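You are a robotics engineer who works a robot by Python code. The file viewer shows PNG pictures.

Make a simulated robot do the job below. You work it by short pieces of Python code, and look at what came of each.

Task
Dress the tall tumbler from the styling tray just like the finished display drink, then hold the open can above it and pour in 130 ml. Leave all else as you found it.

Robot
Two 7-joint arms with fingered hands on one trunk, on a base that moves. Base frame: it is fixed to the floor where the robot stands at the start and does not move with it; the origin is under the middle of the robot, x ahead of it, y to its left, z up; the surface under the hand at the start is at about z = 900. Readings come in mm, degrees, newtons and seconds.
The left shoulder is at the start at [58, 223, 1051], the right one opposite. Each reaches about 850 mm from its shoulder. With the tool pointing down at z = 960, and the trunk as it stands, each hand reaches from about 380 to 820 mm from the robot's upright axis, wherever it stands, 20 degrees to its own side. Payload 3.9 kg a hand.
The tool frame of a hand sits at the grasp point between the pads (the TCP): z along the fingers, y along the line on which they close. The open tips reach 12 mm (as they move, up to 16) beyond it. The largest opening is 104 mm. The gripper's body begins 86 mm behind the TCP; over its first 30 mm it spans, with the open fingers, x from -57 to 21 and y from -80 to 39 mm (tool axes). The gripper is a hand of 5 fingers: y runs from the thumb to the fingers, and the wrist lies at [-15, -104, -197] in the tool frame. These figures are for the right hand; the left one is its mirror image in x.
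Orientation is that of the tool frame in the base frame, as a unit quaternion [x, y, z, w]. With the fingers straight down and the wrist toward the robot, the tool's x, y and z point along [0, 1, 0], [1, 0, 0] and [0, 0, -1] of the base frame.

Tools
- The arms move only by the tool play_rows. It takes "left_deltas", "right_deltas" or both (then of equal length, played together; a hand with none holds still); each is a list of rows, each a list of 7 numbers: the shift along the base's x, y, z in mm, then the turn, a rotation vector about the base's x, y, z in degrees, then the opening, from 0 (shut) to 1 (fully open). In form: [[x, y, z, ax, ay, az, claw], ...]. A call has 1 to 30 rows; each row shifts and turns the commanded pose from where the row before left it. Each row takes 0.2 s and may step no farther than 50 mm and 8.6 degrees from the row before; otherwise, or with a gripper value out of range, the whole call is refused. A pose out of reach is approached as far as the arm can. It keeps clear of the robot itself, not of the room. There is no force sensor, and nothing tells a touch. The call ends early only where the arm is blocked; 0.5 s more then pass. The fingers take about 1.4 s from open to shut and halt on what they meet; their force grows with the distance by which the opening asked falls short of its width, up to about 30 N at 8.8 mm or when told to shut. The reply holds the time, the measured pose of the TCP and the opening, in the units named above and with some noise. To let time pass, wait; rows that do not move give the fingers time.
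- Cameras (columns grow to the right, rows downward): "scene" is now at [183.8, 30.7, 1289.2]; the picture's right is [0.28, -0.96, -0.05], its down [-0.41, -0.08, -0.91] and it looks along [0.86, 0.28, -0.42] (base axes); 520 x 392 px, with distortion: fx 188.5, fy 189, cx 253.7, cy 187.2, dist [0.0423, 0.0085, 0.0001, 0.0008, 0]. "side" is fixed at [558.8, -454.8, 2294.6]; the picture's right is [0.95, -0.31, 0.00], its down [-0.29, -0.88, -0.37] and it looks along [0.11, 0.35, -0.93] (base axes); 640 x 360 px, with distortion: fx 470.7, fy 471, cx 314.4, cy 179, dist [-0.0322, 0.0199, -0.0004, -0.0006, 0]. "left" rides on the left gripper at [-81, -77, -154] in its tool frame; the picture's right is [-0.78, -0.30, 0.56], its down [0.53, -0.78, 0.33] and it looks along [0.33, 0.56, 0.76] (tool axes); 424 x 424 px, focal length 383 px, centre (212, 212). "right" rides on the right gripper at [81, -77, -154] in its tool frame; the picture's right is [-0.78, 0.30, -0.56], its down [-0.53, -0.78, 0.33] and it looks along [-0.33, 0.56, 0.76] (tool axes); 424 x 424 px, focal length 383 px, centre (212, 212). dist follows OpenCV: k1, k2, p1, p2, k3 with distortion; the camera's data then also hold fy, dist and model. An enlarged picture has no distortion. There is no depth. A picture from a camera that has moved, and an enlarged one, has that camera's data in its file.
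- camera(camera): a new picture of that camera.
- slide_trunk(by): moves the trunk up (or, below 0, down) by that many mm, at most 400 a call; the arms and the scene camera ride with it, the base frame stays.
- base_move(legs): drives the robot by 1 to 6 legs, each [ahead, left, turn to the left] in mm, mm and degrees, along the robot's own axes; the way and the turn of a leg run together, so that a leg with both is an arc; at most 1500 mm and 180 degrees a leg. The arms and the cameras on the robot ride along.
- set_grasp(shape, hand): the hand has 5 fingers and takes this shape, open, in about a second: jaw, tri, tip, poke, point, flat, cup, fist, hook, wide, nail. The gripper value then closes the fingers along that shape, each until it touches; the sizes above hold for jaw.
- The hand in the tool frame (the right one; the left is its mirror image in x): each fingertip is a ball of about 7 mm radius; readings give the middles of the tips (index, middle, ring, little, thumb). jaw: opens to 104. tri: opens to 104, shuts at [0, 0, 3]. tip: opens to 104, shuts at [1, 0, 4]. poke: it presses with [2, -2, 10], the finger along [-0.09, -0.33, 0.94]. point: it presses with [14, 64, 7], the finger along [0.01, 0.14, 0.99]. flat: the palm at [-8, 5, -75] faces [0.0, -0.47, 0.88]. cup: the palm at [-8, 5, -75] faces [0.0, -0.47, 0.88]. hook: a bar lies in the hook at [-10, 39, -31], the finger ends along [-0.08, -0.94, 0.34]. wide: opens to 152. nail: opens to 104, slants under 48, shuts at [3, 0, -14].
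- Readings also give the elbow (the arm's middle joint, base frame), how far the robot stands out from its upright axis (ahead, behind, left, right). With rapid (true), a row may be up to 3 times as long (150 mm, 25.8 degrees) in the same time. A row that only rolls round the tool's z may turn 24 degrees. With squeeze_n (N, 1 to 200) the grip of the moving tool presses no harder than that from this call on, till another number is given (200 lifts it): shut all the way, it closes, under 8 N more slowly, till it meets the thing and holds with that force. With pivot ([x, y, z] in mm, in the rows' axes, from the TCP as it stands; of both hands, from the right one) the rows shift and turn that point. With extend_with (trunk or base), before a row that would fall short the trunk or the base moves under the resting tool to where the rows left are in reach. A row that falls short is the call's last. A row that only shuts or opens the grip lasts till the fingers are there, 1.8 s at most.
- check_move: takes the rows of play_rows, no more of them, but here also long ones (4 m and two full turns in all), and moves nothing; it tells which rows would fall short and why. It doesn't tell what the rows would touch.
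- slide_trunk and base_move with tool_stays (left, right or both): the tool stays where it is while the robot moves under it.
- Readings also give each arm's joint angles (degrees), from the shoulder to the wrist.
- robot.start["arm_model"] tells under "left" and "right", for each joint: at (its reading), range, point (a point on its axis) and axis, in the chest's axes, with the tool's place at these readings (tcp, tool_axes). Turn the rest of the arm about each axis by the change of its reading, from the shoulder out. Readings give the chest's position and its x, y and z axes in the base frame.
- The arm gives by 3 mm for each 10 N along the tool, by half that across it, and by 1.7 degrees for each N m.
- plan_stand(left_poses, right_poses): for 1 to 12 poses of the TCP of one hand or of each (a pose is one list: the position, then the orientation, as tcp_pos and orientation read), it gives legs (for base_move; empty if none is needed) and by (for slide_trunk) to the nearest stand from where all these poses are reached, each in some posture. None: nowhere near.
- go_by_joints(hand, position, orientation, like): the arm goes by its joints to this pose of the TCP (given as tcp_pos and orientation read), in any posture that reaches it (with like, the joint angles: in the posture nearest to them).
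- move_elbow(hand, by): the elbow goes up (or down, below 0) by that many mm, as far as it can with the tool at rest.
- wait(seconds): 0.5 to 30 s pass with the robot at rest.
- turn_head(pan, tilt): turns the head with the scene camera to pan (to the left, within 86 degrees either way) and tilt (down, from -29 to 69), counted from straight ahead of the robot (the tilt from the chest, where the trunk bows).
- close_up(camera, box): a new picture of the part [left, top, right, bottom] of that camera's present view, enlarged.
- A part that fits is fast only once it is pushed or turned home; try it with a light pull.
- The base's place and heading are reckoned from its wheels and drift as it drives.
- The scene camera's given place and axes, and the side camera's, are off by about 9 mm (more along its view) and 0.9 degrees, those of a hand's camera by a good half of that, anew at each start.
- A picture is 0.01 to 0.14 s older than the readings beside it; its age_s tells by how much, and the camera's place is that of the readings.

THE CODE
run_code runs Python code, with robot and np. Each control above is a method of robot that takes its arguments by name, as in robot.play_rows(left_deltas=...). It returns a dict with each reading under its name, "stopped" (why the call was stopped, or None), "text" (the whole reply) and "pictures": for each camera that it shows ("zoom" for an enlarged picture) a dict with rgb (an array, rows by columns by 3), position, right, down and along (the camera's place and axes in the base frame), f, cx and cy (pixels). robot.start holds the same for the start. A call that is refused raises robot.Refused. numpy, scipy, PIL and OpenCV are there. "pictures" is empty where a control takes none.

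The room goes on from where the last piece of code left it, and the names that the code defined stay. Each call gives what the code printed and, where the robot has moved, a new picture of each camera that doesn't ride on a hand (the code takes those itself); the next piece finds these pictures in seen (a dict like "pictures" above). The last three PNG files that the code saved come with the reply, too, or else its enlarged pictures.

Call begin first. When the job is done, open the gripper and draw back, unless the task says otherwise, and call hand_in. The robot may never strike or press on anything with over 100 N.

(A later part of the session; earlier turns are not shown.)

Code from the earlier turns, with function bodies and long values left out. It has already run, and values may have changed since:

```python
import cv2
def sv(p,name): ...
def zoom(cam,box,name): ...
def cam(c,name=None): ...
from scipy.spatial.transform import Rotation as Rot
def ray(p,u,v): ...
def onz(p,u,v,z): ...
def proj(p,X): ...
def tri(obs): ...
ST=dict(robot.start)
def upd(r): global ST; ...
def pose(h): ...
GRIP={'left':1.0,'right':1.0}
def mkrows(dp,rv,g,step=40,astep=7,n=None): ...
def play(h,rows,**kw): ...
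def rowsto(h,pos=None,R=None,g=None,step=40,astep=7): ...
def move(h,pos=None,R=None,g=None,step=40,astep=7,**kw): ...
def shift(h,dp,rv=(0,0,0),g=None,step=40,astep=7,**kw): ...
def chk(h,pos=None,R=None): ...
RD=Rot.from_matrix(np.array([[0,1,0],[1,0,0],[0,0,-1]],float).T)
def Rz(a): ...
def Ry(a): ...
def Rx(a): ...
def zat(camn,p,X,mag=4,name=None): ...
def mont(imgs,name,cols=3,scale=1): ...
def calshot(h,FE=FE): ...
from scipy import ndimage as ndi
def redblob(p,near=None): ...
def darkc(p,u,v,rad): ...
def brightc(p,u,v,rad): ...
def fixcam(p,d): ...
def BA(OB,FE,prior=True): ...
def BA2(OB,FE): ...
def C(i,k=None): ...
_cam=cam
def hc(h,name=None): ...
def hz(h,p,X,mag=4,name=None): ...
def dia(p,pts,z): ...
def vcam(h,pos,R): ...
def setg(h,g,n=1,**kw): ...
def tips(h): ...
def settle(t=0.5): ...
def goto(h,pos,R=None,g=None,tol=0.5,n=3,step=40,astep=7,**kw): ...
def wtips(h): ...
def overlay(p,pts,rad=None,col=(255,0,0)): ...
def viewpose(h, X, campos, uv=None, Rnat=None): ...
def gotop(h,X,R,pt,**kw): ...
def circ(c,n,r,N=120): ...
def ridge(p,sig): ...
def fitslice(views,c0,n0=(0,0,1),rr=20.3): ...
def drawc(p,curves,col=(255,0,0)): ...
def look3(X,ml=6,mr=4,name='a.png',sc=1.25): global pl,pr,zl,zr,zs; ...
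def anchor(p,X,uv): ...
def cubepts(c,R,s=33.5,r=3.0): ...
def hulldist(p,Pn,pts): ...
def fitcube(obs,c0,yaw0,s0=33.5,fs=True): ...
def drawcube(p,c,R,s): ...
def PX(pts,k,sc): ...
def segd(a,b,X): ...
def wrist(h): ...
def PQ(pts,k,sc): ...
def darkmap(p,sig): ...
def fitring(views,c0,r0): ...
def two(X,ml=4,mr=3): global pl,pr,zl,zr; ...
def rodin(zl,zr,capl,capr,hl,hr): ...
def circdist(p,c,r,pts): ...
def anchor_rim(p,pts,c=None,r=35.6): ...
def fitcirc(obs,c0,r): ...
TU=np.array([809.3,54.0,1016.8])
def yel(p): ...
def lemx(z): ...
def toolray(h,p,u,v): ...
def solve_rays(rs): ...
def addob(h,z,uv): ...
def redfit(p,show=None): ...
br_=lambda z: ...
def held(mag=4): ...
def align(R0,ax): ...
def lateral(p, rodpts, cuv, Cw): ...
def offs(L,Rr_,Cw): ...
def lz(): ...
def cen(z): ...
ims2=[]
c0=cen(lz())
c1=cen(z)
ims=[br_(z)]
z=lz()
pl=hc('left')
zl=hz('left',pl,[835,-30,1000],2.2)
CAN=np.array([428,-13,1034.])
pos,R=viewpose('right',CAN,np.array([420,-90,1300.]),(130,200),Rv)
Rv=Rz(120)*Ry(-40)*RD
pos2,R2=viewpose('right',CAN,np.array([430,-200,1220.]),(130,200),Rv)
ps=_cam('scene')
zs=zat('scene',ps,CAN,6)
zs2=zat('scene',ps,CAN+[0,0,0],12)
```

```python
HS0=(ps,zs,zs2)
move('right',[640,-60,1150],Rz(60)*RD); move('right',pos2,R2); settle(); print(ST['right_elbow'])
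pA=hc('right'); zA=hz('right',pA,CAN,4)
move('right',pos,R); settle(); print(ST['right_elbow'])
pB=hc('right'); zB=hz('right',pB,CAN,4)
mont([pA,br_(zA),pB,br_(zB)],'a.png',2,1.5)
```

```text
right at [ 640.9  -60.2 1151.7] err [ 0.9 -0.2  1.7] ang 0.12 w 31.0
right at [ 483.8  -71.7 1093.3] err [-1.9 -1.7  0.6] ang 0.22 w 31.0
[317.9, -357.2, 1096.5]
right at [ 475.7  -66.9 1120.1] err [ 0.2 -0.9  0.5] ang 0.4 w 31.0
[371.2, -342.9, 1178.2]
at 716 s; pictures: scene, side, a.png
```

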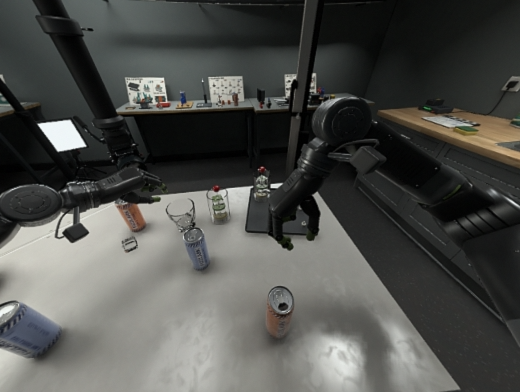

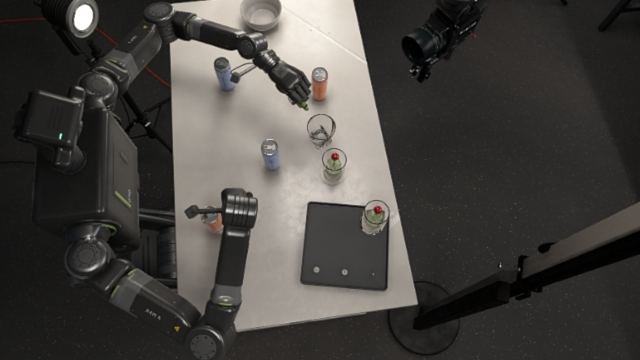

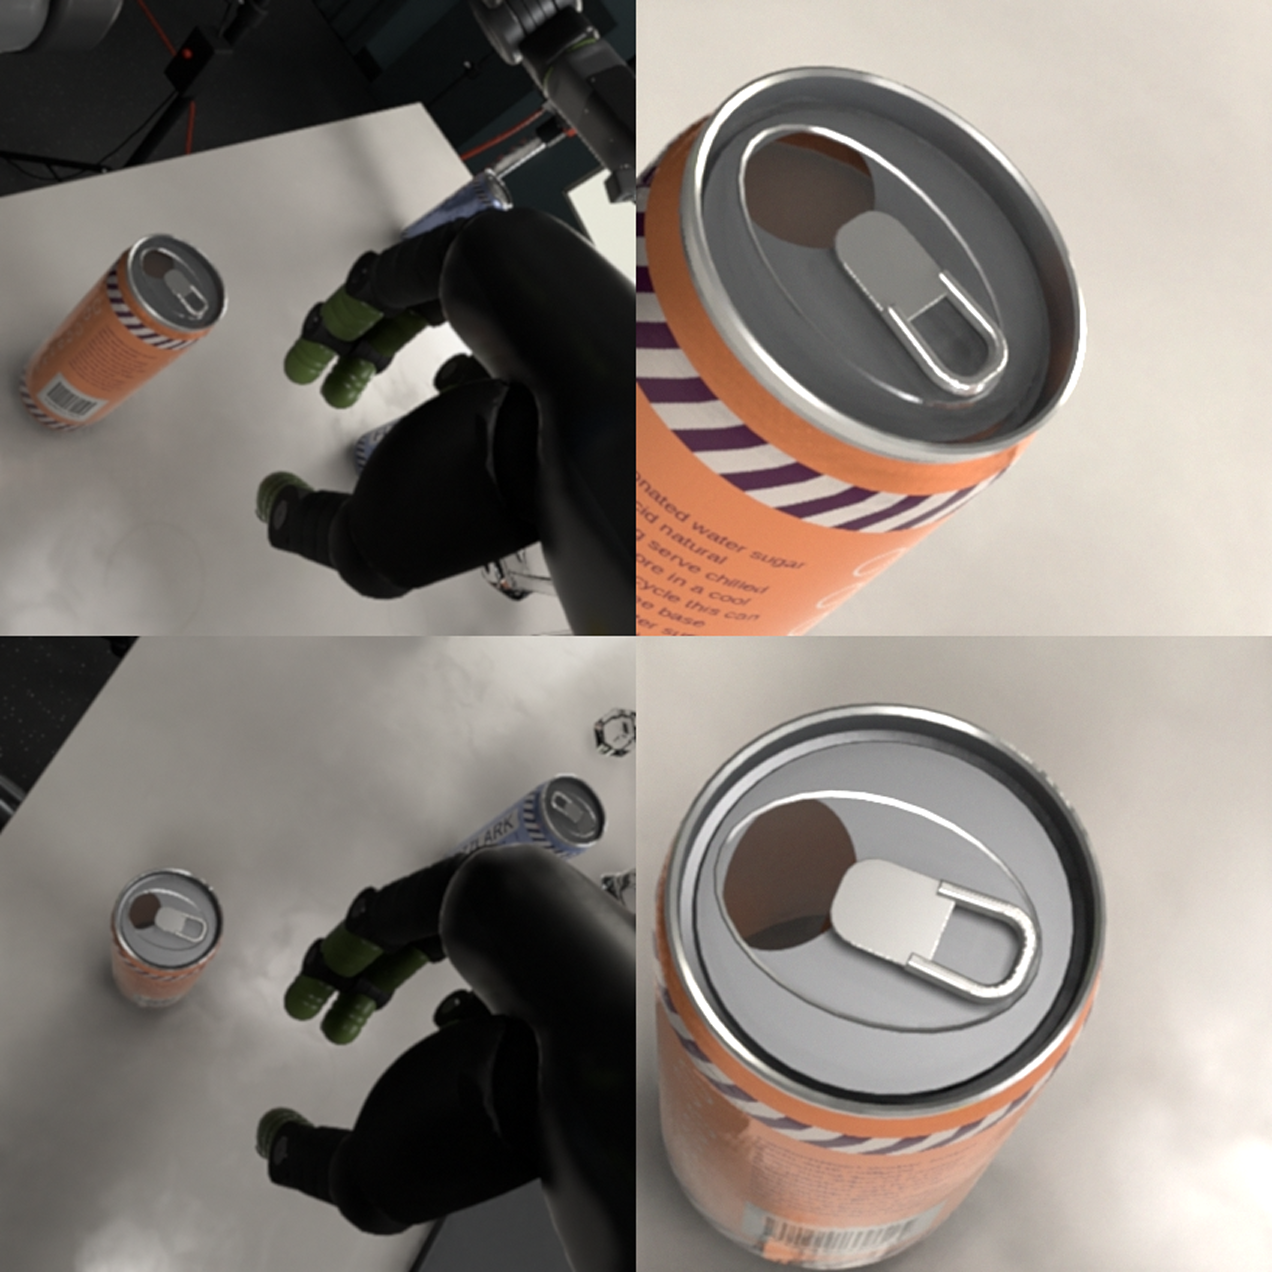

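```python
A_=(np.array([(830,70),(740,92),(692,175),(690,240),(730,325),(830,415),(950,455),(1040,425),(1083,330),(1050,225),(960,120)])-[636,0])/1.5
B_=(np.array([(880,710),(760,745),(680,850),(680,960),(760,1060),(900,1108),(1030,1060),(1098,920),(1060,800),(980,735)])-[636,636])/1.5
for zz_ in (1030,1034,1038): print(zz_,dia(zA,A_,zz_)[:2],dia(zB,B_,zz_)[:2])
for zz_ in (1030,):
    a=onz(zB,(722-636)/1.5,(872-636)/1.5,zz_); b=onz(zB,(1035-636)/1.5,(962-636)/1.5,zz_); d=a-b; print('B dir',np.degrees(np.arctan2(d[1],d[0])),a,b)
    a=onz(zA,(765-636)/1.5,135/1.5,zz_); b=onz(zA,(985-636)/1.5,388/1.5,zz_); d=a-b; print('A dir',np.degrees(np.arctan2(d[1],d[0])),a,b)
Xh=onz(zB,(790-636)/1.5,(875-636)/1.5,1030); zh=hz('right',pB,Xh,10)
g_=lambda z,k:np.clip(np.asarray(z['rgb']).astype(float)*k,0,255)
mont([g_(zh,3),g_(zA,3)[40:220,40:220].repeat(2,0).repeat(2,1)],'a.png',2,2)
```

```text
1030 (array([418.7,  -9. ]), np.float64(49.9)) (array([419.5,  -8.4]), np.float64(48.8))
1034 (array([418.9, -13.1]), np.float64(48.9)) (array([419.6,  -9.7]), np.float64(48.1))
1038 (array([419.1, -17.1]), np.float64(47.8)) (array([419.6, -10.9]), np.float64(47.4))
B dir -178.19841841657885 [ 400.3  -10.9 1030. ] [ 437.4   -9.8 1030. ]
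A dir 176.7584088109219 [ 399.3  -10.8 1030. ] [ 436.1  -12.9 1030. ]
at 716 s; pictures: a.png
```

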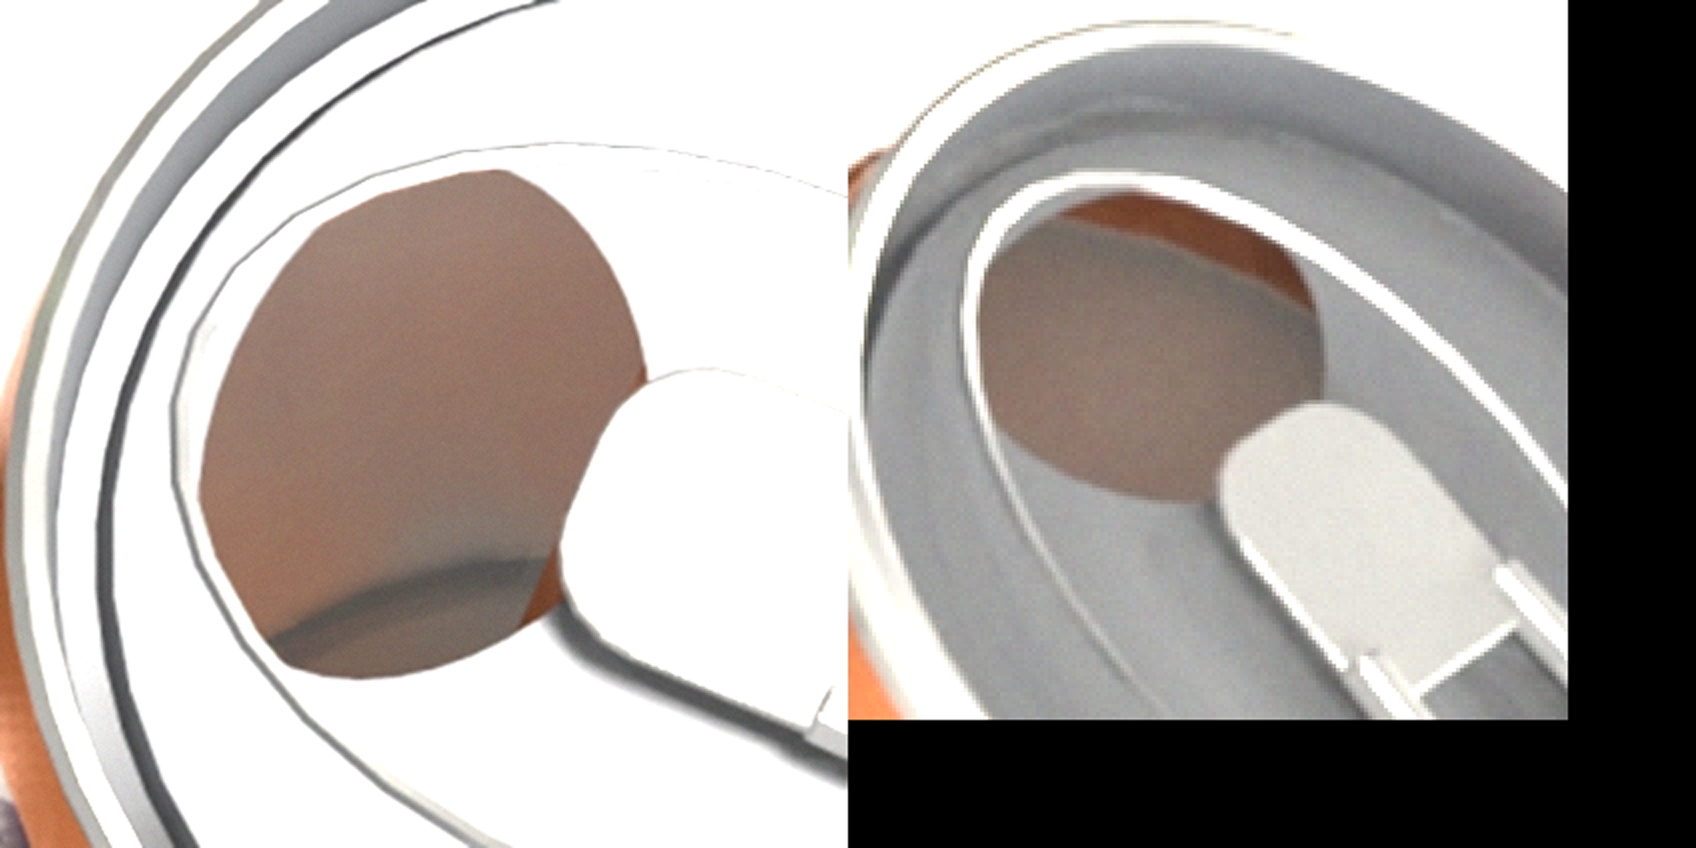

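```python
def oncyl(p,u,v,c,r,far=True):
    o,d=ray(p,u,v); oc=o[:2]-np.array(c[:2]); a=d[:2]@d[:2]; b=oc@d[:2]; q=b*b-a*(oc@oc-r*r)
    if q<0: return None
    t=(-b+(1 if far else -1)*np.sqrt(q))/a; return o+t*d
for zt_ in (1030,1034):
    cA=dia(zA,A_,zt_)[0]
    for r in (25,26): print(zt_,r,[round(oncyl(zA,u,v,cA,r)[2]-zt_,1) for u,v in [(95.5,95),(123,100.75),(155.5,117.5)]])
c0=np.array([419.2,-8.6]); 
cur=[circ([c0[0],c0[1],zq_],[0,0,1],r,240) for zq_,r in [(1030,24.5),(1018,26.6),(905,26.6),(898,24)]]
zA2=pA; zb2=hz('right',pB,[419,-9,1000],2.6)
mont([cv2.resize(drawc(pA,cur,(0,255,255))[120:330,0:210],None,fx=2,fy=2),drawc(zb2,cur,(0,255,255))],'a.png',2,2)
```

```text
1030 25 [np.float64(-15.7), np.float64(-15.5), np.float64(-16.1)]
1030 26 [np.float64(-17.0), np.float64(-16.7), np.float64(-17.1)]
1034 25 [np.float64(-16.1), np.float64(-15.8), np.float64(-16.2)]
1034 26 [np.float64(-17.4), np.float64(-16.9), np.float64(-17.2)]
at 716 s; pictures: a.png
```

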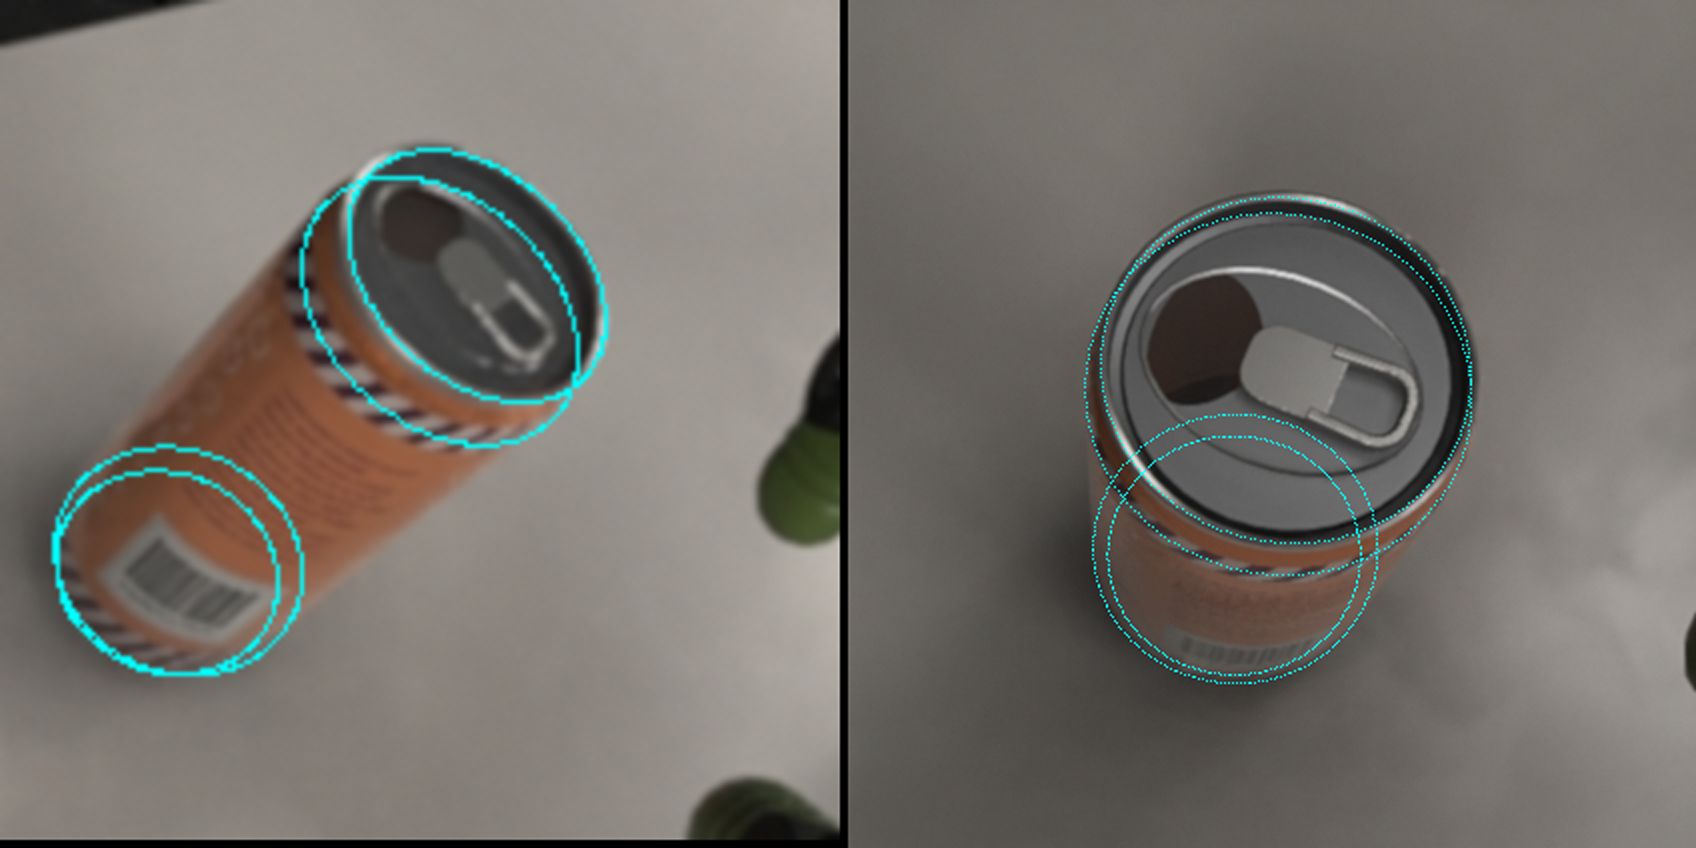

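```python
CANC=np.array([419.3,-8.8]); CANTOP=1031.; CAN0={'c':CANC.copy(),'dir':180.,'zA':zA,'zB':zB,'pA':pA,'pB':pB,'pos2':pos2,'R2':R2,'pos':pos.copy(),'R':R}
def sideR(az,al):
    z=np.array([np.cos(np.radians(az))*np.cos(np.radians(al)),np.sin(np.radians(az))*np.cos(np.radians(al)),-np.sin(np.radians(al))])
    y=np.cross(z,[0,0,1.]); y/=np.linalg.norm(y); x=np.cross(y,z); return Rot.from_matrix(np.array([x,y,z]).T)
def canR(phi,th): return Rz(phi)*Ry(th)   # can frame: x = mouth side, z = axis
def plan_grasp(az,al=5,h=976,zc=-5):
    Rg=sideR(az,al); fw=np.array([np.cos(np.radians(az)),np.sin(np.radians(az)),0]); Pg=np.array([*CANC,h])-zc*fw
    Ct=Rg.inv()*canR(180,0); Tt=Rg.inv().apply(np.array([*CANC,CANTOP])-Pg); return Pg,Rg,Ct,Tt
def pourpose(phi,th,lip,Ct,Tt):
    Rc=canR(phi,th); Rt=Rc*Ct.inv(); Lt=Tt+Ct.apply([24.8,0,0]); return np.array(lip)-Rt.apply(Lt),Rt
def lipat(phi,r,z): return np.array([TU[0]-r*np.cos(np.radians(phi)),TU[1]-r*np.sin(np.radians(phi)),z])
OBS={'tumb':(TU[0],TU[1],37,1018),'cherry':(TU[0],TU[1],12,1044),'disp':(873,-139,37,1048),'blue':(640,142,27,1034),'rocks':(805,182,44,992)}
def cdist(X,o):
    dr=np.hypot(X[...,0]-o[0],X[...,1]-o[1])-o[2]; dz=X[...,2]-o[3]
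    return np.where((dr>0)&(dz>0),np.hypot(dr,dz),np.maximum(dr,dz))
HAND={'cam':([81,-77,-154],25),'wrist':([-15,-104,-197],48),'thumbtip':([0,-35,0],10),'thumb2':([0,-50,-35],12),'thumb3':([0,-50,-80],24),'index':([6,36,0],10),'knuck':([10,55,-50],14),'little':([-45,45,-45],14),'palm':([-15,-20,-115],45)}
def clear(P,Rt,Ct,Tt):
    out={}
    pts={k:(P+Rt.apply(v[0]),v[1]) for k,v in HAND.items()}
    t=np.linspace(0,2*np.pi,48,endpoint=False); hs=np.arange(0,-135,-2.)
    body=np.array([[(25.2 if h>-3 else min(26.7,24.5+(-h-3)*0.25))*np.cos(a),(25.2 if h>-3 else min(26.7,24.5+(-h-3)*0.25))*np.sin(a),h] for h in hs for a in t]); body=P+Rt.apply(Tt+Ct.apply(body))
    for n,o in OBS.items():
        d={k:float(cdist(x,o))-r for k,(x,r) in pts.items()}; d['can']=float(cdist(body,o).min()); k=min(d,key=d.get); out[n]=(k,round(d[k]))
    d={k:x[2]-r-911 for k,(x,r) in pts.items()}; d['can']=body[:,2].min()-911; k=min(d,key=d.get); out['tray']=(k,round(d[k]))
    return out
for az in (118,128):
    Pg,Rg,Ct,Tt=plan_grasp(az); print('az',az,Pg,'wrist',Pg+Rg.apply([-15,-104,-197]),chk('right',Pg,Rg)[:250].replace('\n',' '))
    for phi in (65,80):
        for th,zl_ in ((30,1052),(45,1042),(65,1036),(85,1034)):
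            P,Rt=pourpose(phi,th,lipat(phi,25,zl_),Ct,Tt); print(phi,th,'wr',P+Rt.apply([-15,-104,-197]),clear(P,Rt,Ct,Tt))
```

```text
az 118 [417.   -4.4 976. ] wrist [ 417.9 -227.6  978.2] every row is in reach right fingertips at the last pose, as now bent (base frame): [[432.0, 10.0, 984.0], [433.0, 10.0, 966.0], [437.0, -57.0, 955.0], [440.0, -64.0, 945.0], [394.0, -12.0, 975.0]]
65 30 wr [ 580.7   81.6 1018. ] {'tumb': ('thumbtip', 0), 'cherry': ('can', 15), 'disp': ('can', 80), 'blue': ('wrist', 10), 'rocks': ('thumb2', 105), 'tray': ('can', 24)}
65 45 wr [ 577.6   75.  1021.2] {'tumb': ('can', 7), 'cherry': ('can', 13), 'disp': ('can', 76), 'blue': ('wrist', 17), 'rocks': ('can', 116), 'tray': ('can', 35)}
65 65 wr [ 576.    71.5 1034.9] {'tumb': ('can', 9), 'cherry': ('can', 13), 'disp': ('can', 76), 'blue': ('cam', 15), 'rocks': ('cam', 111), 'tray': ('can', 67)}
65 85 wr [ 577.3   74.3 1052.7] {'tumb': ('can', 13), 'cherry': ('can', 13), 'disp': ('can', 76), 'blue': ('cam', 2), 'rocks': ('cam', 97), 'tray': ('wrist', 94)}
80 30 wr [ 581.3   21.5 1018. ] {'tumb': ('thumbtip', 0), 'cherry': ('can', 15), 'disp': ('can', 54), 'blue': ('wrist', 59), 'rocks': ('thumbtip', 117), 'tray': ('can', 24)}
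80 45 wr [ 580.1   14.4 1021.2] {'tumb': ('can', 7), 'cherry': ('can', 13), 'disp': ('can', 42), 'blue': ('cam', 45), 'rocks': ('can', 119), 'tray': ('can', 35)}
80 65 wr [ 579.4   10.6 1034.9] {'tumb': ('can', 9), 'cherry': ('can', 13), 'disp': ('can', 36), 'blue': ('cam', 27), 'rocks': ('can', 117), 'tray': ('can', 67)}
80 85 wr [ 580.    13.6 1052.7] {'tumb': ('can', 13), 'cherry': ('can', 13), 'disp': ('can', 35), 'blue': ('cam', 10), 'rocks': ('can', 116), 'tray': ('wrist', 94)}
az 128 [416.2  -4.9 976. ] wrist [ 455.9 -224.6  978.2] every row is in reach right fingertips at the last pose, as now bent (base frame): [[429.0, 13.0, 984.0], [429.0, 12.0, 966.0], [444.0, -52.0, 955.0], [449.0, -59.0, 945.0], [395.0, -15.0, 975.0]]
65 30 wr [ 569.6   50.4 1037. ] {'tumb': ('thumbtip', 4), 'cherry': ('can', 15), 'disp': ('index', 79), 'blue': ('wrist', 41), 'rocks': ('thumbtip', 113), 'tray': ('can', 24)}
65 45 wr [ 569.1   49.4 1048.1] {'tumb': ('can', 7), 'cherry': ('can', 13), 'disp': ('can', 76), 'blue': ('wrist', 43), 'rocks': ('can', 116), 'tray': ('can', 35)}
65 65 wr [ 572.    55.7 1069.3] {'tumb': ('can', 9), 'cherry': ('can', 13), 'disp': ('can', 76), 'blue': ('cam', 41), 'rocks': ('can', 113), 'tray': ('can', 67)}
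65 85 wr [ 578.7   70.  1090.6] {'tumb': ('can', 13), 'cherry': ('can', 13), 'disp': ('can', 76), 'blue': ('cam', 30), 'rocks': ('can', 112), 'tray': ('thumbtip', 102)}
80 30 wr [ 578.7  -11.5 1037. ] {'tumb': ('thumbtip', 4), 'cherry': ('can', 15), 'disp': ('can', 54), 'blue': ('cam', 88), 'rocks': ('thumbtip', 119), 'tray': ('can', 24)}
80 45 wr [ 578.5  -12.7 1048.1] {'tumb': ('can', 7), 'cherry': ('can', 13), 'disp': ('can', 42), 'blue': ('cam', 73), 'rocks': ('can', 119), 'tray': ('can', 35)}
80 65 wr [ 579.7   -5.8 1069.3] {'tumb': ('can', 9), 'cherry': ('can', 13), 'disp': ('can', 36), 'blue': ('cam', 54), 'rocks': ('can', 117), 'tray': ('can', 67)}
80 85 wr [ 582.4    9.8 1090.6] {'tumb': ('can', 13), 'cherry': ('can', 13), 'disp': ('can', 35), 'blue': ('cam', 35), 'rocks': ('can', 116), 'tray': ('thumbtip', 102)}
at 716 s; pictures: scene, side
```

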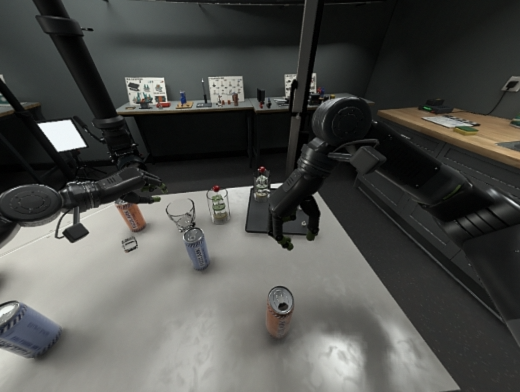

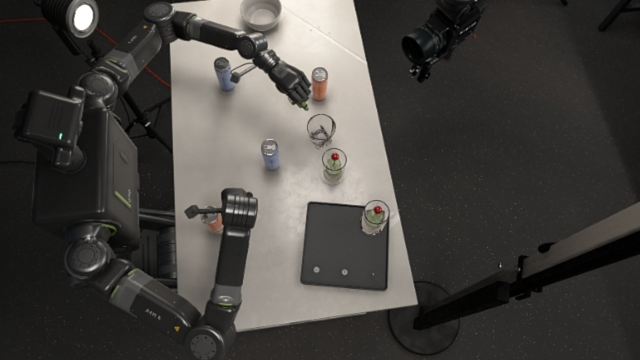

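```python
AZ=135
Pg,Rg,Ct,Tt=plan_grasp(AZ,6,972); fw=np.array([np.cos(np.radians(AZ)),np.sin(np.radians(AZ)),0])
print(Pg,'wrist',Pg+Rg.apply([-15,-104,-197]),chk('right',Pg,Rg)[:150].replace('\n',' '))
for th,zl_ in ((20,1065),(30,1056),(45,1044),(65,1037),(85,1034)):
    P,Rt=pourpose(75,th,lipat(75,23,zl_),Ct,Tt); print(th,'wr',P+Rt.apply([-15,-104,-197]),clear(P,Rt,Ct,Tt))
shift('right',[30,-30,30])
upd(robot.set_grasp(shape='jaw',hand='right')); GRIP['right']=1.0
Ph=Pg-110*fw+[0,0,150]
P_,R_=pose('right')
from scipy.spatial.transform import Slerp
sl=Slerp([0,1],Rot.concatenate([R_,Rg]))
for t in (0.33,0.66,1.0):
    move('right',P_+(Ph-P_)*t,sl(t)); print('  elbow',ST['right_elbow'],ST['right_joint angles'])
    if ST['right_elbow'][2]<1030: break
```

```text
[415.8  -5.3 972. ] wrist [ 481.9 -218.4  977.7] every row is in reach right fingertips at the last pose, as now bent (base frame): [[426.0, 14.0, 980.0], [427.0, 13.0, 962.0], [450.0, -49.0, 952.0],
20 wr [ 574.9  -10.9 1044.8] {'tumb': ('thumbtip', -2), 'cherry': ('can', 16), 'disp': ('knuck', 62), 'blue': ('wrist', 92), 'rocks': ('thumbtip', 110), 'tray': ('can', 27)}
30 wr [ 574.4  -12.8 1053.5] {'tumb': ('can', 5), 'cherry': ('can', 15), 'disp': ('little', 62), 'blue': ('wrist', 94), 'rocks': ('thumbtip', 119), 'tray': ('can', 28)}
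45 wr [ 575.1  -10.1 1068.1] {'tumb': ('can', 7), 'cherry': ('can', 11), 'disp': ('can', 54), 'blue': ('cam', 83), 'rocks': ('can', 117), 'tray': ('can', 37)}
65 wr [ 578.8    3.7 1093.6] {'tumb': ('can', 9), 'cherry': ('can', 11), 'disp': ('can', 49), 'blue': ('cam', 66), 'rocks': ('can', 114), 'tray': ('can', 68)}
85 wr [ 585.1   27.4 1116.4] {'tumb': ('can', 13), 'cherry': ('can', 11), 'disp': ('can', 49), 'blue': ('cam', 50), 'rocks': ('can', 113), 'tray': ('thumbtip', 104)}
right at [ 503.6  -96.5 1147.9] w 31.0
right at [ 500.7  -91.8 1140.1] err [0.7 0.5 0.9] ang 0.61 w 101.7
  elbow [351.6, -357.5, 1169.9] [76.3, 44.2, -53.1, 94.3, 124.6, -99.7, -8.7]
right at [ 497.2  -86.5 1130.2] err [ 0.4  1.2 -0.5] ang 0.49 w 101.7
  elbow [318.3, -370.8, 1134.7] [65.2, 49.1, -51.9, 91.7, 137.5, -90.3, -1.1]
right at [ 493.   -83.6 1123. ] err [-0.5 -0.6  1. ] ang 0.32 w 101.7
  elbow [273.1, -380.8, 1098.2] [50.5, 54.2, -49.0, 93.7, 151.7, -78.8, 4.7]
at 722 s; pictures: scene, side
```

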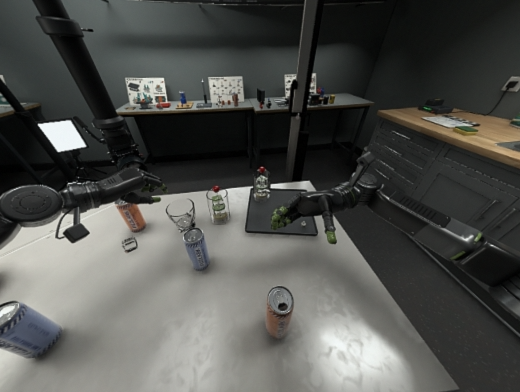

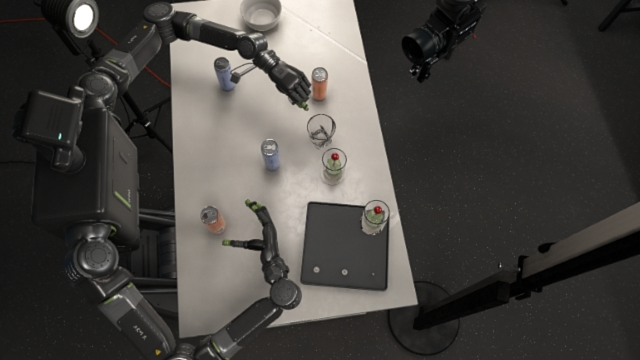

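```python
def rows_between(poses,g,step=None,astep=None):
    rows=[]
    for (P0,R0),(P1,R1) in zip(poses[:-1],poses[1:]):
        dp=np.array(P1)-np.array(P0); rv=np.degrees((R1*R0.inv()).as_rotvec())
        rows+= [list(dp)+list(rv)+[g]] if step is None else mkrows(dp,rv,g,step,astep)
    return [[float(x) for x in r] for r in rows]
PHI=75
def lipz(th): return float(np.interp(th,[0,20,30,45,65,85],[1085,1070,1060,1047,1039,1036]))
def lipr(th): return float(np.interp(th,[0,15,28,50,80],[60,40,24,24,25]))
def pp(th): return pourpose(PHI,th,lipat(PHI,lipr(th),lipz(th)),Ct,Tt)
path=[pose('right'),(Pg-110*fw,Rg),(Pg,Rg),(Pg+[0,0,70],Rg)]
Pa,Ra=path[-1]; Pb,Rb=pp(0)
for t in (0.25,0.5,0.75): path.append((Pa+(Pb-Pa)*t+np.array([0,-60,0])*np.sin(np.pi*t),Rz((PHI-180)*t)*Ra))
path+=[pp(th) for th in (0,15,28,40,55,70,85,95)]
print(robot.check_move(right_deltas=rows_between(path,1.0))['text'][:900])
for P,Rt in path: print(P,'wr',P+Rt.apply([-15,-104,-197]),clear(P,Rt,Ct,Tt))
```

```text
every row is in reach
right fingertips at the last pose, as now bent (base frame): [[837.0, -29.0, 1100.0], [832.0, -45.0, 1103.0], [826.0, -59.0, 1108.0], [806.0, -67.0, 1121.0], [752.0, -20.0, 1019.0]]
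[ 493.   -83.6 1123. ] wr [ 560.2 -296.4 1128.3] {'tumb': ('little', 244), 'cherry': ('little', 263), 'disp': ('palm', 241), 'blue': ('little', 207), 'rocks': ('little', 318), 'tray': ('can', 137)}
[493.5 -83.  972. ] wr [ 559.7 -296.2  977.7] {'tumb': ('knuck', 225), 'cherry': ('knuck', 250), 'disp': ('palm', 232), 'blue': ('knuck', 191), 'rocks': ('knuck', 295), 'tray': ('can', -14)}
[415.8  -5.3 972. ] wr [ 481.9 -218.4  977.7] {'tumb': ('knuck', 274), 'cherry': ('knuck', 299), 'disp': ('palm', 309), 'blue': ('knuck', 167), 'rocks': ('knuck', 307), 'tray': ('can', -14)}
[ 415.8   -5.3 1042. ] wr [ 481.9 -218.4 1047.7] {'tumb': ('knuck', 277), 'cherry': ('knuck', 299), 'disp': ('palm', 309), 'blue': ('knuck', 168), 'rocks': ('knuck', 314), 'tray': ('can', 56)}
[ 509.7  -52.7 1038. ] wr [ 474.7 -273.2 1043.7] {'tumb': ('knuck', 220), 'cherry': ('knuck', 243), 'disp': ('knuck', 250), 'blue': ('index', 170), 'rocks': ('index', 294), 'tray': ('can', 52)}
[ 603.7  -75.3 1034. ] wr [ 474.8 -257.6 1039.7] {'tumb': ('index', 170), 'cherry': ('index', 194), 'disp': ('knuck', 170), 'blue': ('can', 172), 'rocks': ('index', 260), 'tray': ('can', 48)}
[ 697.7  -62.8 1030. ] wr [ 501.5 -169.2 1035.7] {'tumb': ('can', 103), 'cherry': ('can', 128), 'disp': ('knuck', 106), 'blue': ('thumbtip', 151), 'rocks': ('can', 202), 'tray': ('can', 44)}
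[ 791.7  -25.4 1026. ] wr [ 568.7  -34.1 1031.7] {'tumb': ('thumbtip', 15), 'cherry': ('thumbtip', 38), 'disp': ('knuck', 54), 'blue': ('wrist', 115), 'rocks': ('thumbtip', 130), 'tray': ('can', 40)}
[ 793.1  -20.1 1022.3] wr [ 571.   -25.2 1044.9] {'tumb': ('thumbtip', 9), 'cherry': ('can', 33), 'disp': ('knuck', 56), 'blue': ('wrist', 106), 'rocks': ('thumbtip', 123), 'tray': ('can', 33)}
[ 794.5  -15.  1019.9] wr [ 574.1  -13.6 1055.9] {'tumb': ('thumbtip', 6), 'cherry': ('can', 17), 'disp': ('little', 62), 'blue': ('wrist', 96), 'rocks': ('thumbtip', 119), 'tray': ('can', 32)}
[ 792.5  -22.5 1019.8] wr [ 574.4  -12.7 1066.6] {'tumb': ('can', 10), 'cherry': ('can', 14), 'disp': ('can', 56), 'blue': ('cam', 91), 'rocks': ('can', 122), 'tray': ('can', 36)}
[ 790.8  -28.7 1026.6] wr [ 576.3   -5.7 1084. ] {'tumb': ('can', 11), 'cherry': ('can', 12), 'disp': ('can', 50), 'blue': ('cam', 78), 'rocks': ('can', 118), 'tray': ('can', 54)}
[ 790.1  -31.3 1038.1] wr [ 579.7    7.2 1102.1] {'tumb': ('can', 13), 'cherry': ('can', 13), 'disp': ('can', 48), 'blue': ('cam', 65), 'rocks': ('can', 116), 'tray': ('can', 80)}
[ 790.6  -29.6 1052. ] wr [ 584.6   25.4 1118.4] {'tumb': ('can', 15), 'cherry': ('can', 13), 'disp': ('can', 48), 'blue': ('cam', 52), 'rocks': ('can', 116), 'tray': ('thumbtip', 106)}
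[ 791.5  -26.  1062.3] wr [ 588.5   40.2 1127.7] {'tumb': ('can', 17), 'cherry': ('can', 13), 'disp': ('can', 53), 'blue': ('cam', 44), 'rocks': ('can', 115), 'tray': ('thumbtip', 117)}
at 722 s; pictures: scene, side
```

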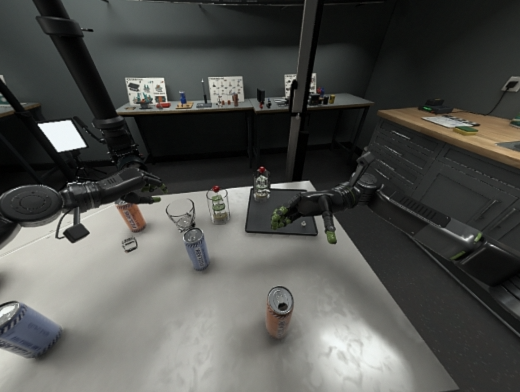

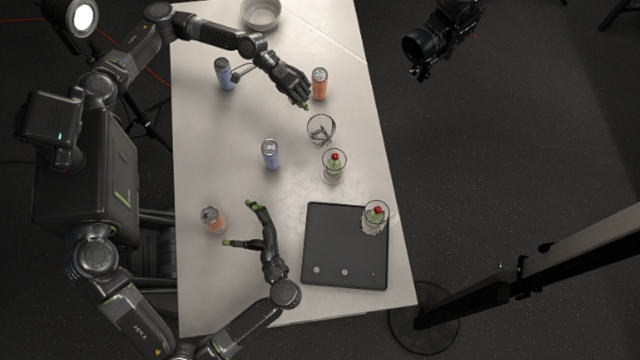

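```python
pos,R=viewpose('left',[809,54,975],np.array([605,290,1135.]),(285,185),pose('left')[1]); print(pos,pos+R.apply([15,-104,-197]),chk('left',pos,R)[:260])
move('left',pos,R); settle(); print(ST['left_elbow'],wrist('left')); LOBS4=(pos,R)
pl=hc('left'); zl=hz('left',pl,[809,54,968],2.4)
mont([pl,br_(zl)],'a.png',2,2)
```

```text
[ 752.7  209.8 1045.8] [ 666.   371.4 1173.2] every row is in reach
left fingertips at the last pose, as now bent (base frame): [[760.0, 198.0, 1050.0], [745.0, 235.0, 1088.0], [755.0, 248.0, 1095.0], [762.0, 256.0, 1103.0], [748.0, 223.0, 1037.0]]
left at [ 753.1  210.6 1047.8] err [0.4 0.8 2. ] ang 0.47 w 13.2
[440.7, 577.5, 1161.4] [ 666.2  372.7 1174.4]
at 724 s; pictures: scene, side, a.png
```

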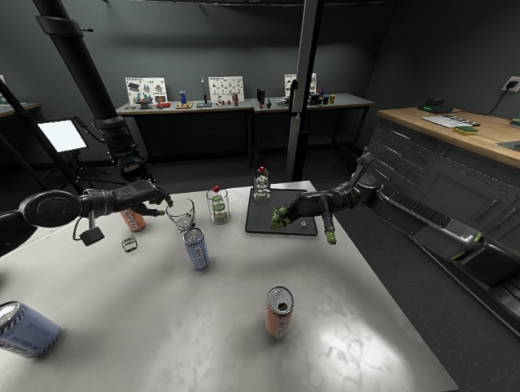

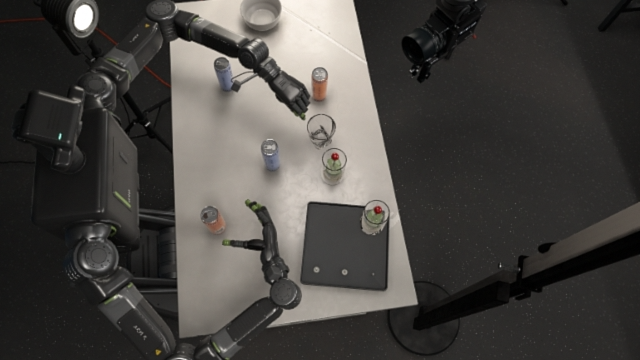

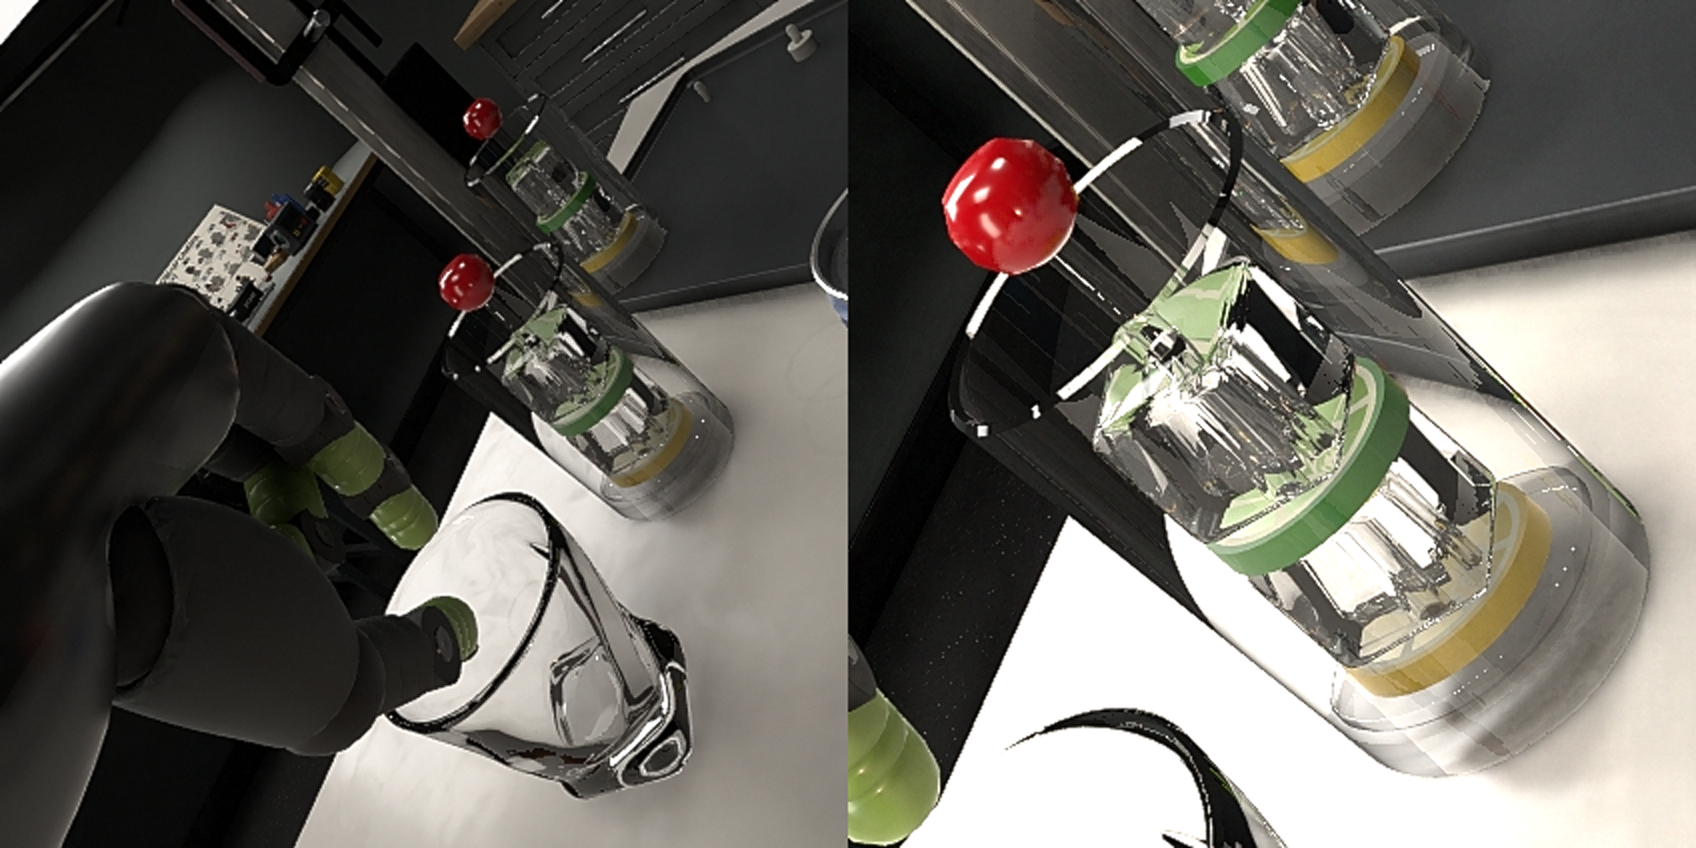

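```python
def grab(h,Xs,mag):
    p=hc(h); return [q for q in [hz(h,p,X,mag) for X in Xs] if q is not None]+[p]
def sample(pics,Pn):
    sh=Pn.shape[:-1]; Pn=Pn.reshape(-1,3); out=np.zeros((len(Pn),3)); best=np.full(len(Pn),-1e9)
    for k,q in enumerate(pics):
        uv=proj(q,Pn); H,W=q['rgb'].shape[:2]
        m=np.minimum(np.minimum(uv[:,0],W-1-uv[:,0]),np.minimum(uv[:,1],H-1-uv[:,1]))
        sc=np.where(m>1,m+(0 if q['f']<500 else 1000),-1e8); sel=sc>best
        im=np.asarray(q['rgb']).astype(float)
        for c in range(3): out[sel,c]=ndi.map_coordinates(im[...,c],[uv[sel,1],uv[sel,0]],order=1)
        best[sel]=sc[sel]
    return out.reshape(*sh,3)
def gam(im,g=0.65): return 255*(np.clip(im,0,255)/255)**g
def rect(pics,c,z0=875,z1=1075,w=55,s=5,grid=True):
    o=pics[0]['position']; d=np.array(c[:2])-o[:2]; d/=np.linalg.norm(d); e=np.array([d[1],-d[0],0])
    xs=np.arange(-w,w,1/s); zs_=np.arange(z1,z0,-1/s)
    Pn=np.array([c[0],c[1],0])+xs[None,:,None]*e+zs_[:,None,None]*np.array([0,0,1.])
    im=np.ascontiguousarray(gam(sample(pics,Pn)).astype(np.uint8))
    if grid:
        for z_ in range(int(np.ceil(z0/10)*10),int(z1),10):
            y=int((z1-z_)*s); cv2.line(im,(0,y),(12,y),(0,255,255),1); cv2.putText(im,str(z_),(14,y+4),0,0.35,(0,255,255),1)
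    vc={'e':e,'c':np.array([c[0],c[1],0]),'w':w,'s':s,'z1':z1,'o':o,'d':np.array([d[0],d[1],0])}
    return im,vc
def rproj(vc,Pn):
    Pn=np.atleast_2d(Pn); o=vc['o']; t=((vc['c']-o)@vc['d'])/((Pn-o)@vc['d']); Q=o+(Pn-o)*t[:,None]
    return np.stack([((Q-vc['c'])@vc['e']+vc['w'])*vc['s'],(vc['z1']-Q[:,2])*vc['s']],1)
def rdraw(im,vc,curves,col=(255,0,0)):
    im=im.copy()
    for Pn in curves:
        for u,v in rproj(vc,Pn):
            if 0<=u<im.shape[1]-1 and 0<=v<im.shape[0]-1: im[int(round(v)),int(round(u))]=col
    return im
def unwrap(pics,c,r,z0=895,z1=1025,a=80,s=6):
    o=pics[0]['position']; a0=np.arctan2(o[1]-c[1],o[0]-c[0]); an=a0+np.radians(np.linspace(-a,a,int(2*np.radians(a)*r*s*0.8))); zs_=np.arange(z1,z0,-1/s)
    Pn=np.stack(np.broadcast_arrays(c[0]+r*np.cos(an)[None,:],c[1]+r*np.sin(an)[None,:],zs_[:,None]),-1)
    im=np.ascontiguousarray(gam(sample(pics,Pn)).astype(np.uint8))
    for z_ in range(int(np.ceil(z0/5)*5),int(z1),5):
        y=int((z1-z_)*s); cv2.line(im,(0,y),(10,y),(0,255,255),1); cv2.line(im,(im.shape[1]-10,y),(im.shape[1],y),(0,255,255),1)
        if z_%10==0: cv2.putText(im,str(z_),(12,y+4),0,0.35,(0,255,255),1)
    return im
GX=[[809,54,z_] for z_ in (905,950,995,1035)]
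G0=grab('left',GX,4)
im,vc=rect(G0,TU,s=6,w=50,z0=870,z1=1060)
im2=rdraw(im,vc,[circ(TU[:3],[0,0,1],35.6,300),circ([TU[0],TU[1],900],[0,0,1],36.5,300),circ([TU[0],TU[1],911],[0,0,1],34,300)])
mont([im,im2],'a.png',2,1); print(TU)
```

```text
[ 809.3   54.  1016.8]
at 724 s; pictures: a.png
```

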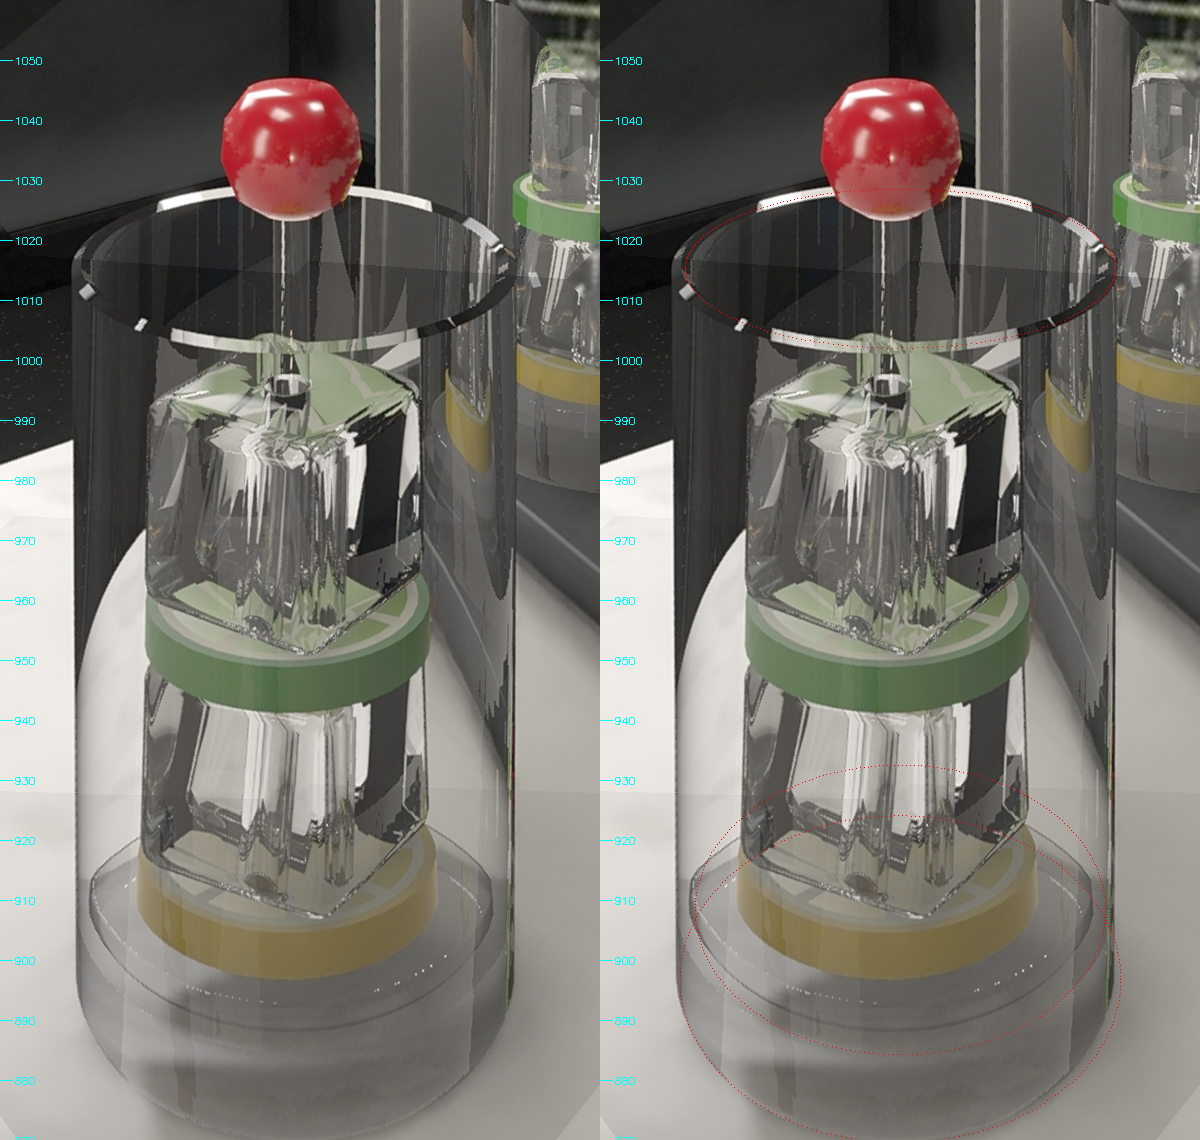

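```python
CMD=[None,None]
def avgpose(h,n=4):
    Ps=[];Qs=[]
    for i in range(n):
        settle(0.5); p,R_=pose(h); Ps.append(p); Qs.append(R_)
    return np.mean(Ps,0),Rot.concatenate(Qs).mean()
CMD=list(avgpose('right',4)); print(CMD[0],np.degrees((CMD[1]*Rg.inv()).as_rotvec()))
def go(poses,step=25,astep=5,g=None,quiet=False,**kw):
    global CMD
    rows=rows_between([tuple(CMD)]+list(poses),GRIP['right'] if g is None else g,step,astep)
    r=play('right',rows,**kw); CMD=[np.array(poses[-1][0],float),poses[-1][1]]
    P_,R_=pose('right')
    if not quiet: print('at',P_,'err',P_-CMD[0],'ang',round(np.degrees((R_*CMD[1].inv()).magnitude()),2),'elbow',ST['right_elbow'],'w',ST['right_grip_width'],'t',round(ST['t'],1))
    if 'short' in r['text'] or r.get('stopped'): print(r['text'][:600])
    return r
Pp=Pg-100*fw
for dz in (100,50,20):
    go([(Pp+[0,0,dz],Rg)]); print(ST['right_joint angles'])
    if ST['right_elbow'][2]<1020: print('elbow low'); break
settle(); pr=hc('right'); mont([pr],'a.png',1,2)
```

```text
[ 494.5  -83.  1122.9] [-0.  -0.   0.4]
at [ 486.7  -76.3 1070.5] err [ 0.2 -0.3 -1.5] ang 0.15 elbow [261.7, -379.1, 1078.7] w 101.7 t 727.9
[44.3, 53.1, -49.7, 93.0, 149.1, -77.6, -1.1]
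at [ 487.3  -75.4 1022.3] err [0.8 0.6 0.3] ang 0.15 elbow [260.3, -369.3, 1060.1] w 101.7 t 728.8
[40.4, 50.4, -50.6, 88.2, 146.6, -79.1, -6.7]
at [485.5 -76.8 992.7] err [-1.  -0.8  0.7] ang 0.15 elbow [259.4, -362.2, 1051.1] w 101.7 t 729.7
[39.0, 49.0, -52.5, 84.8, 146.0, -79.9, -11.0]
at 730 s; pictures: scene, side, a.png
```

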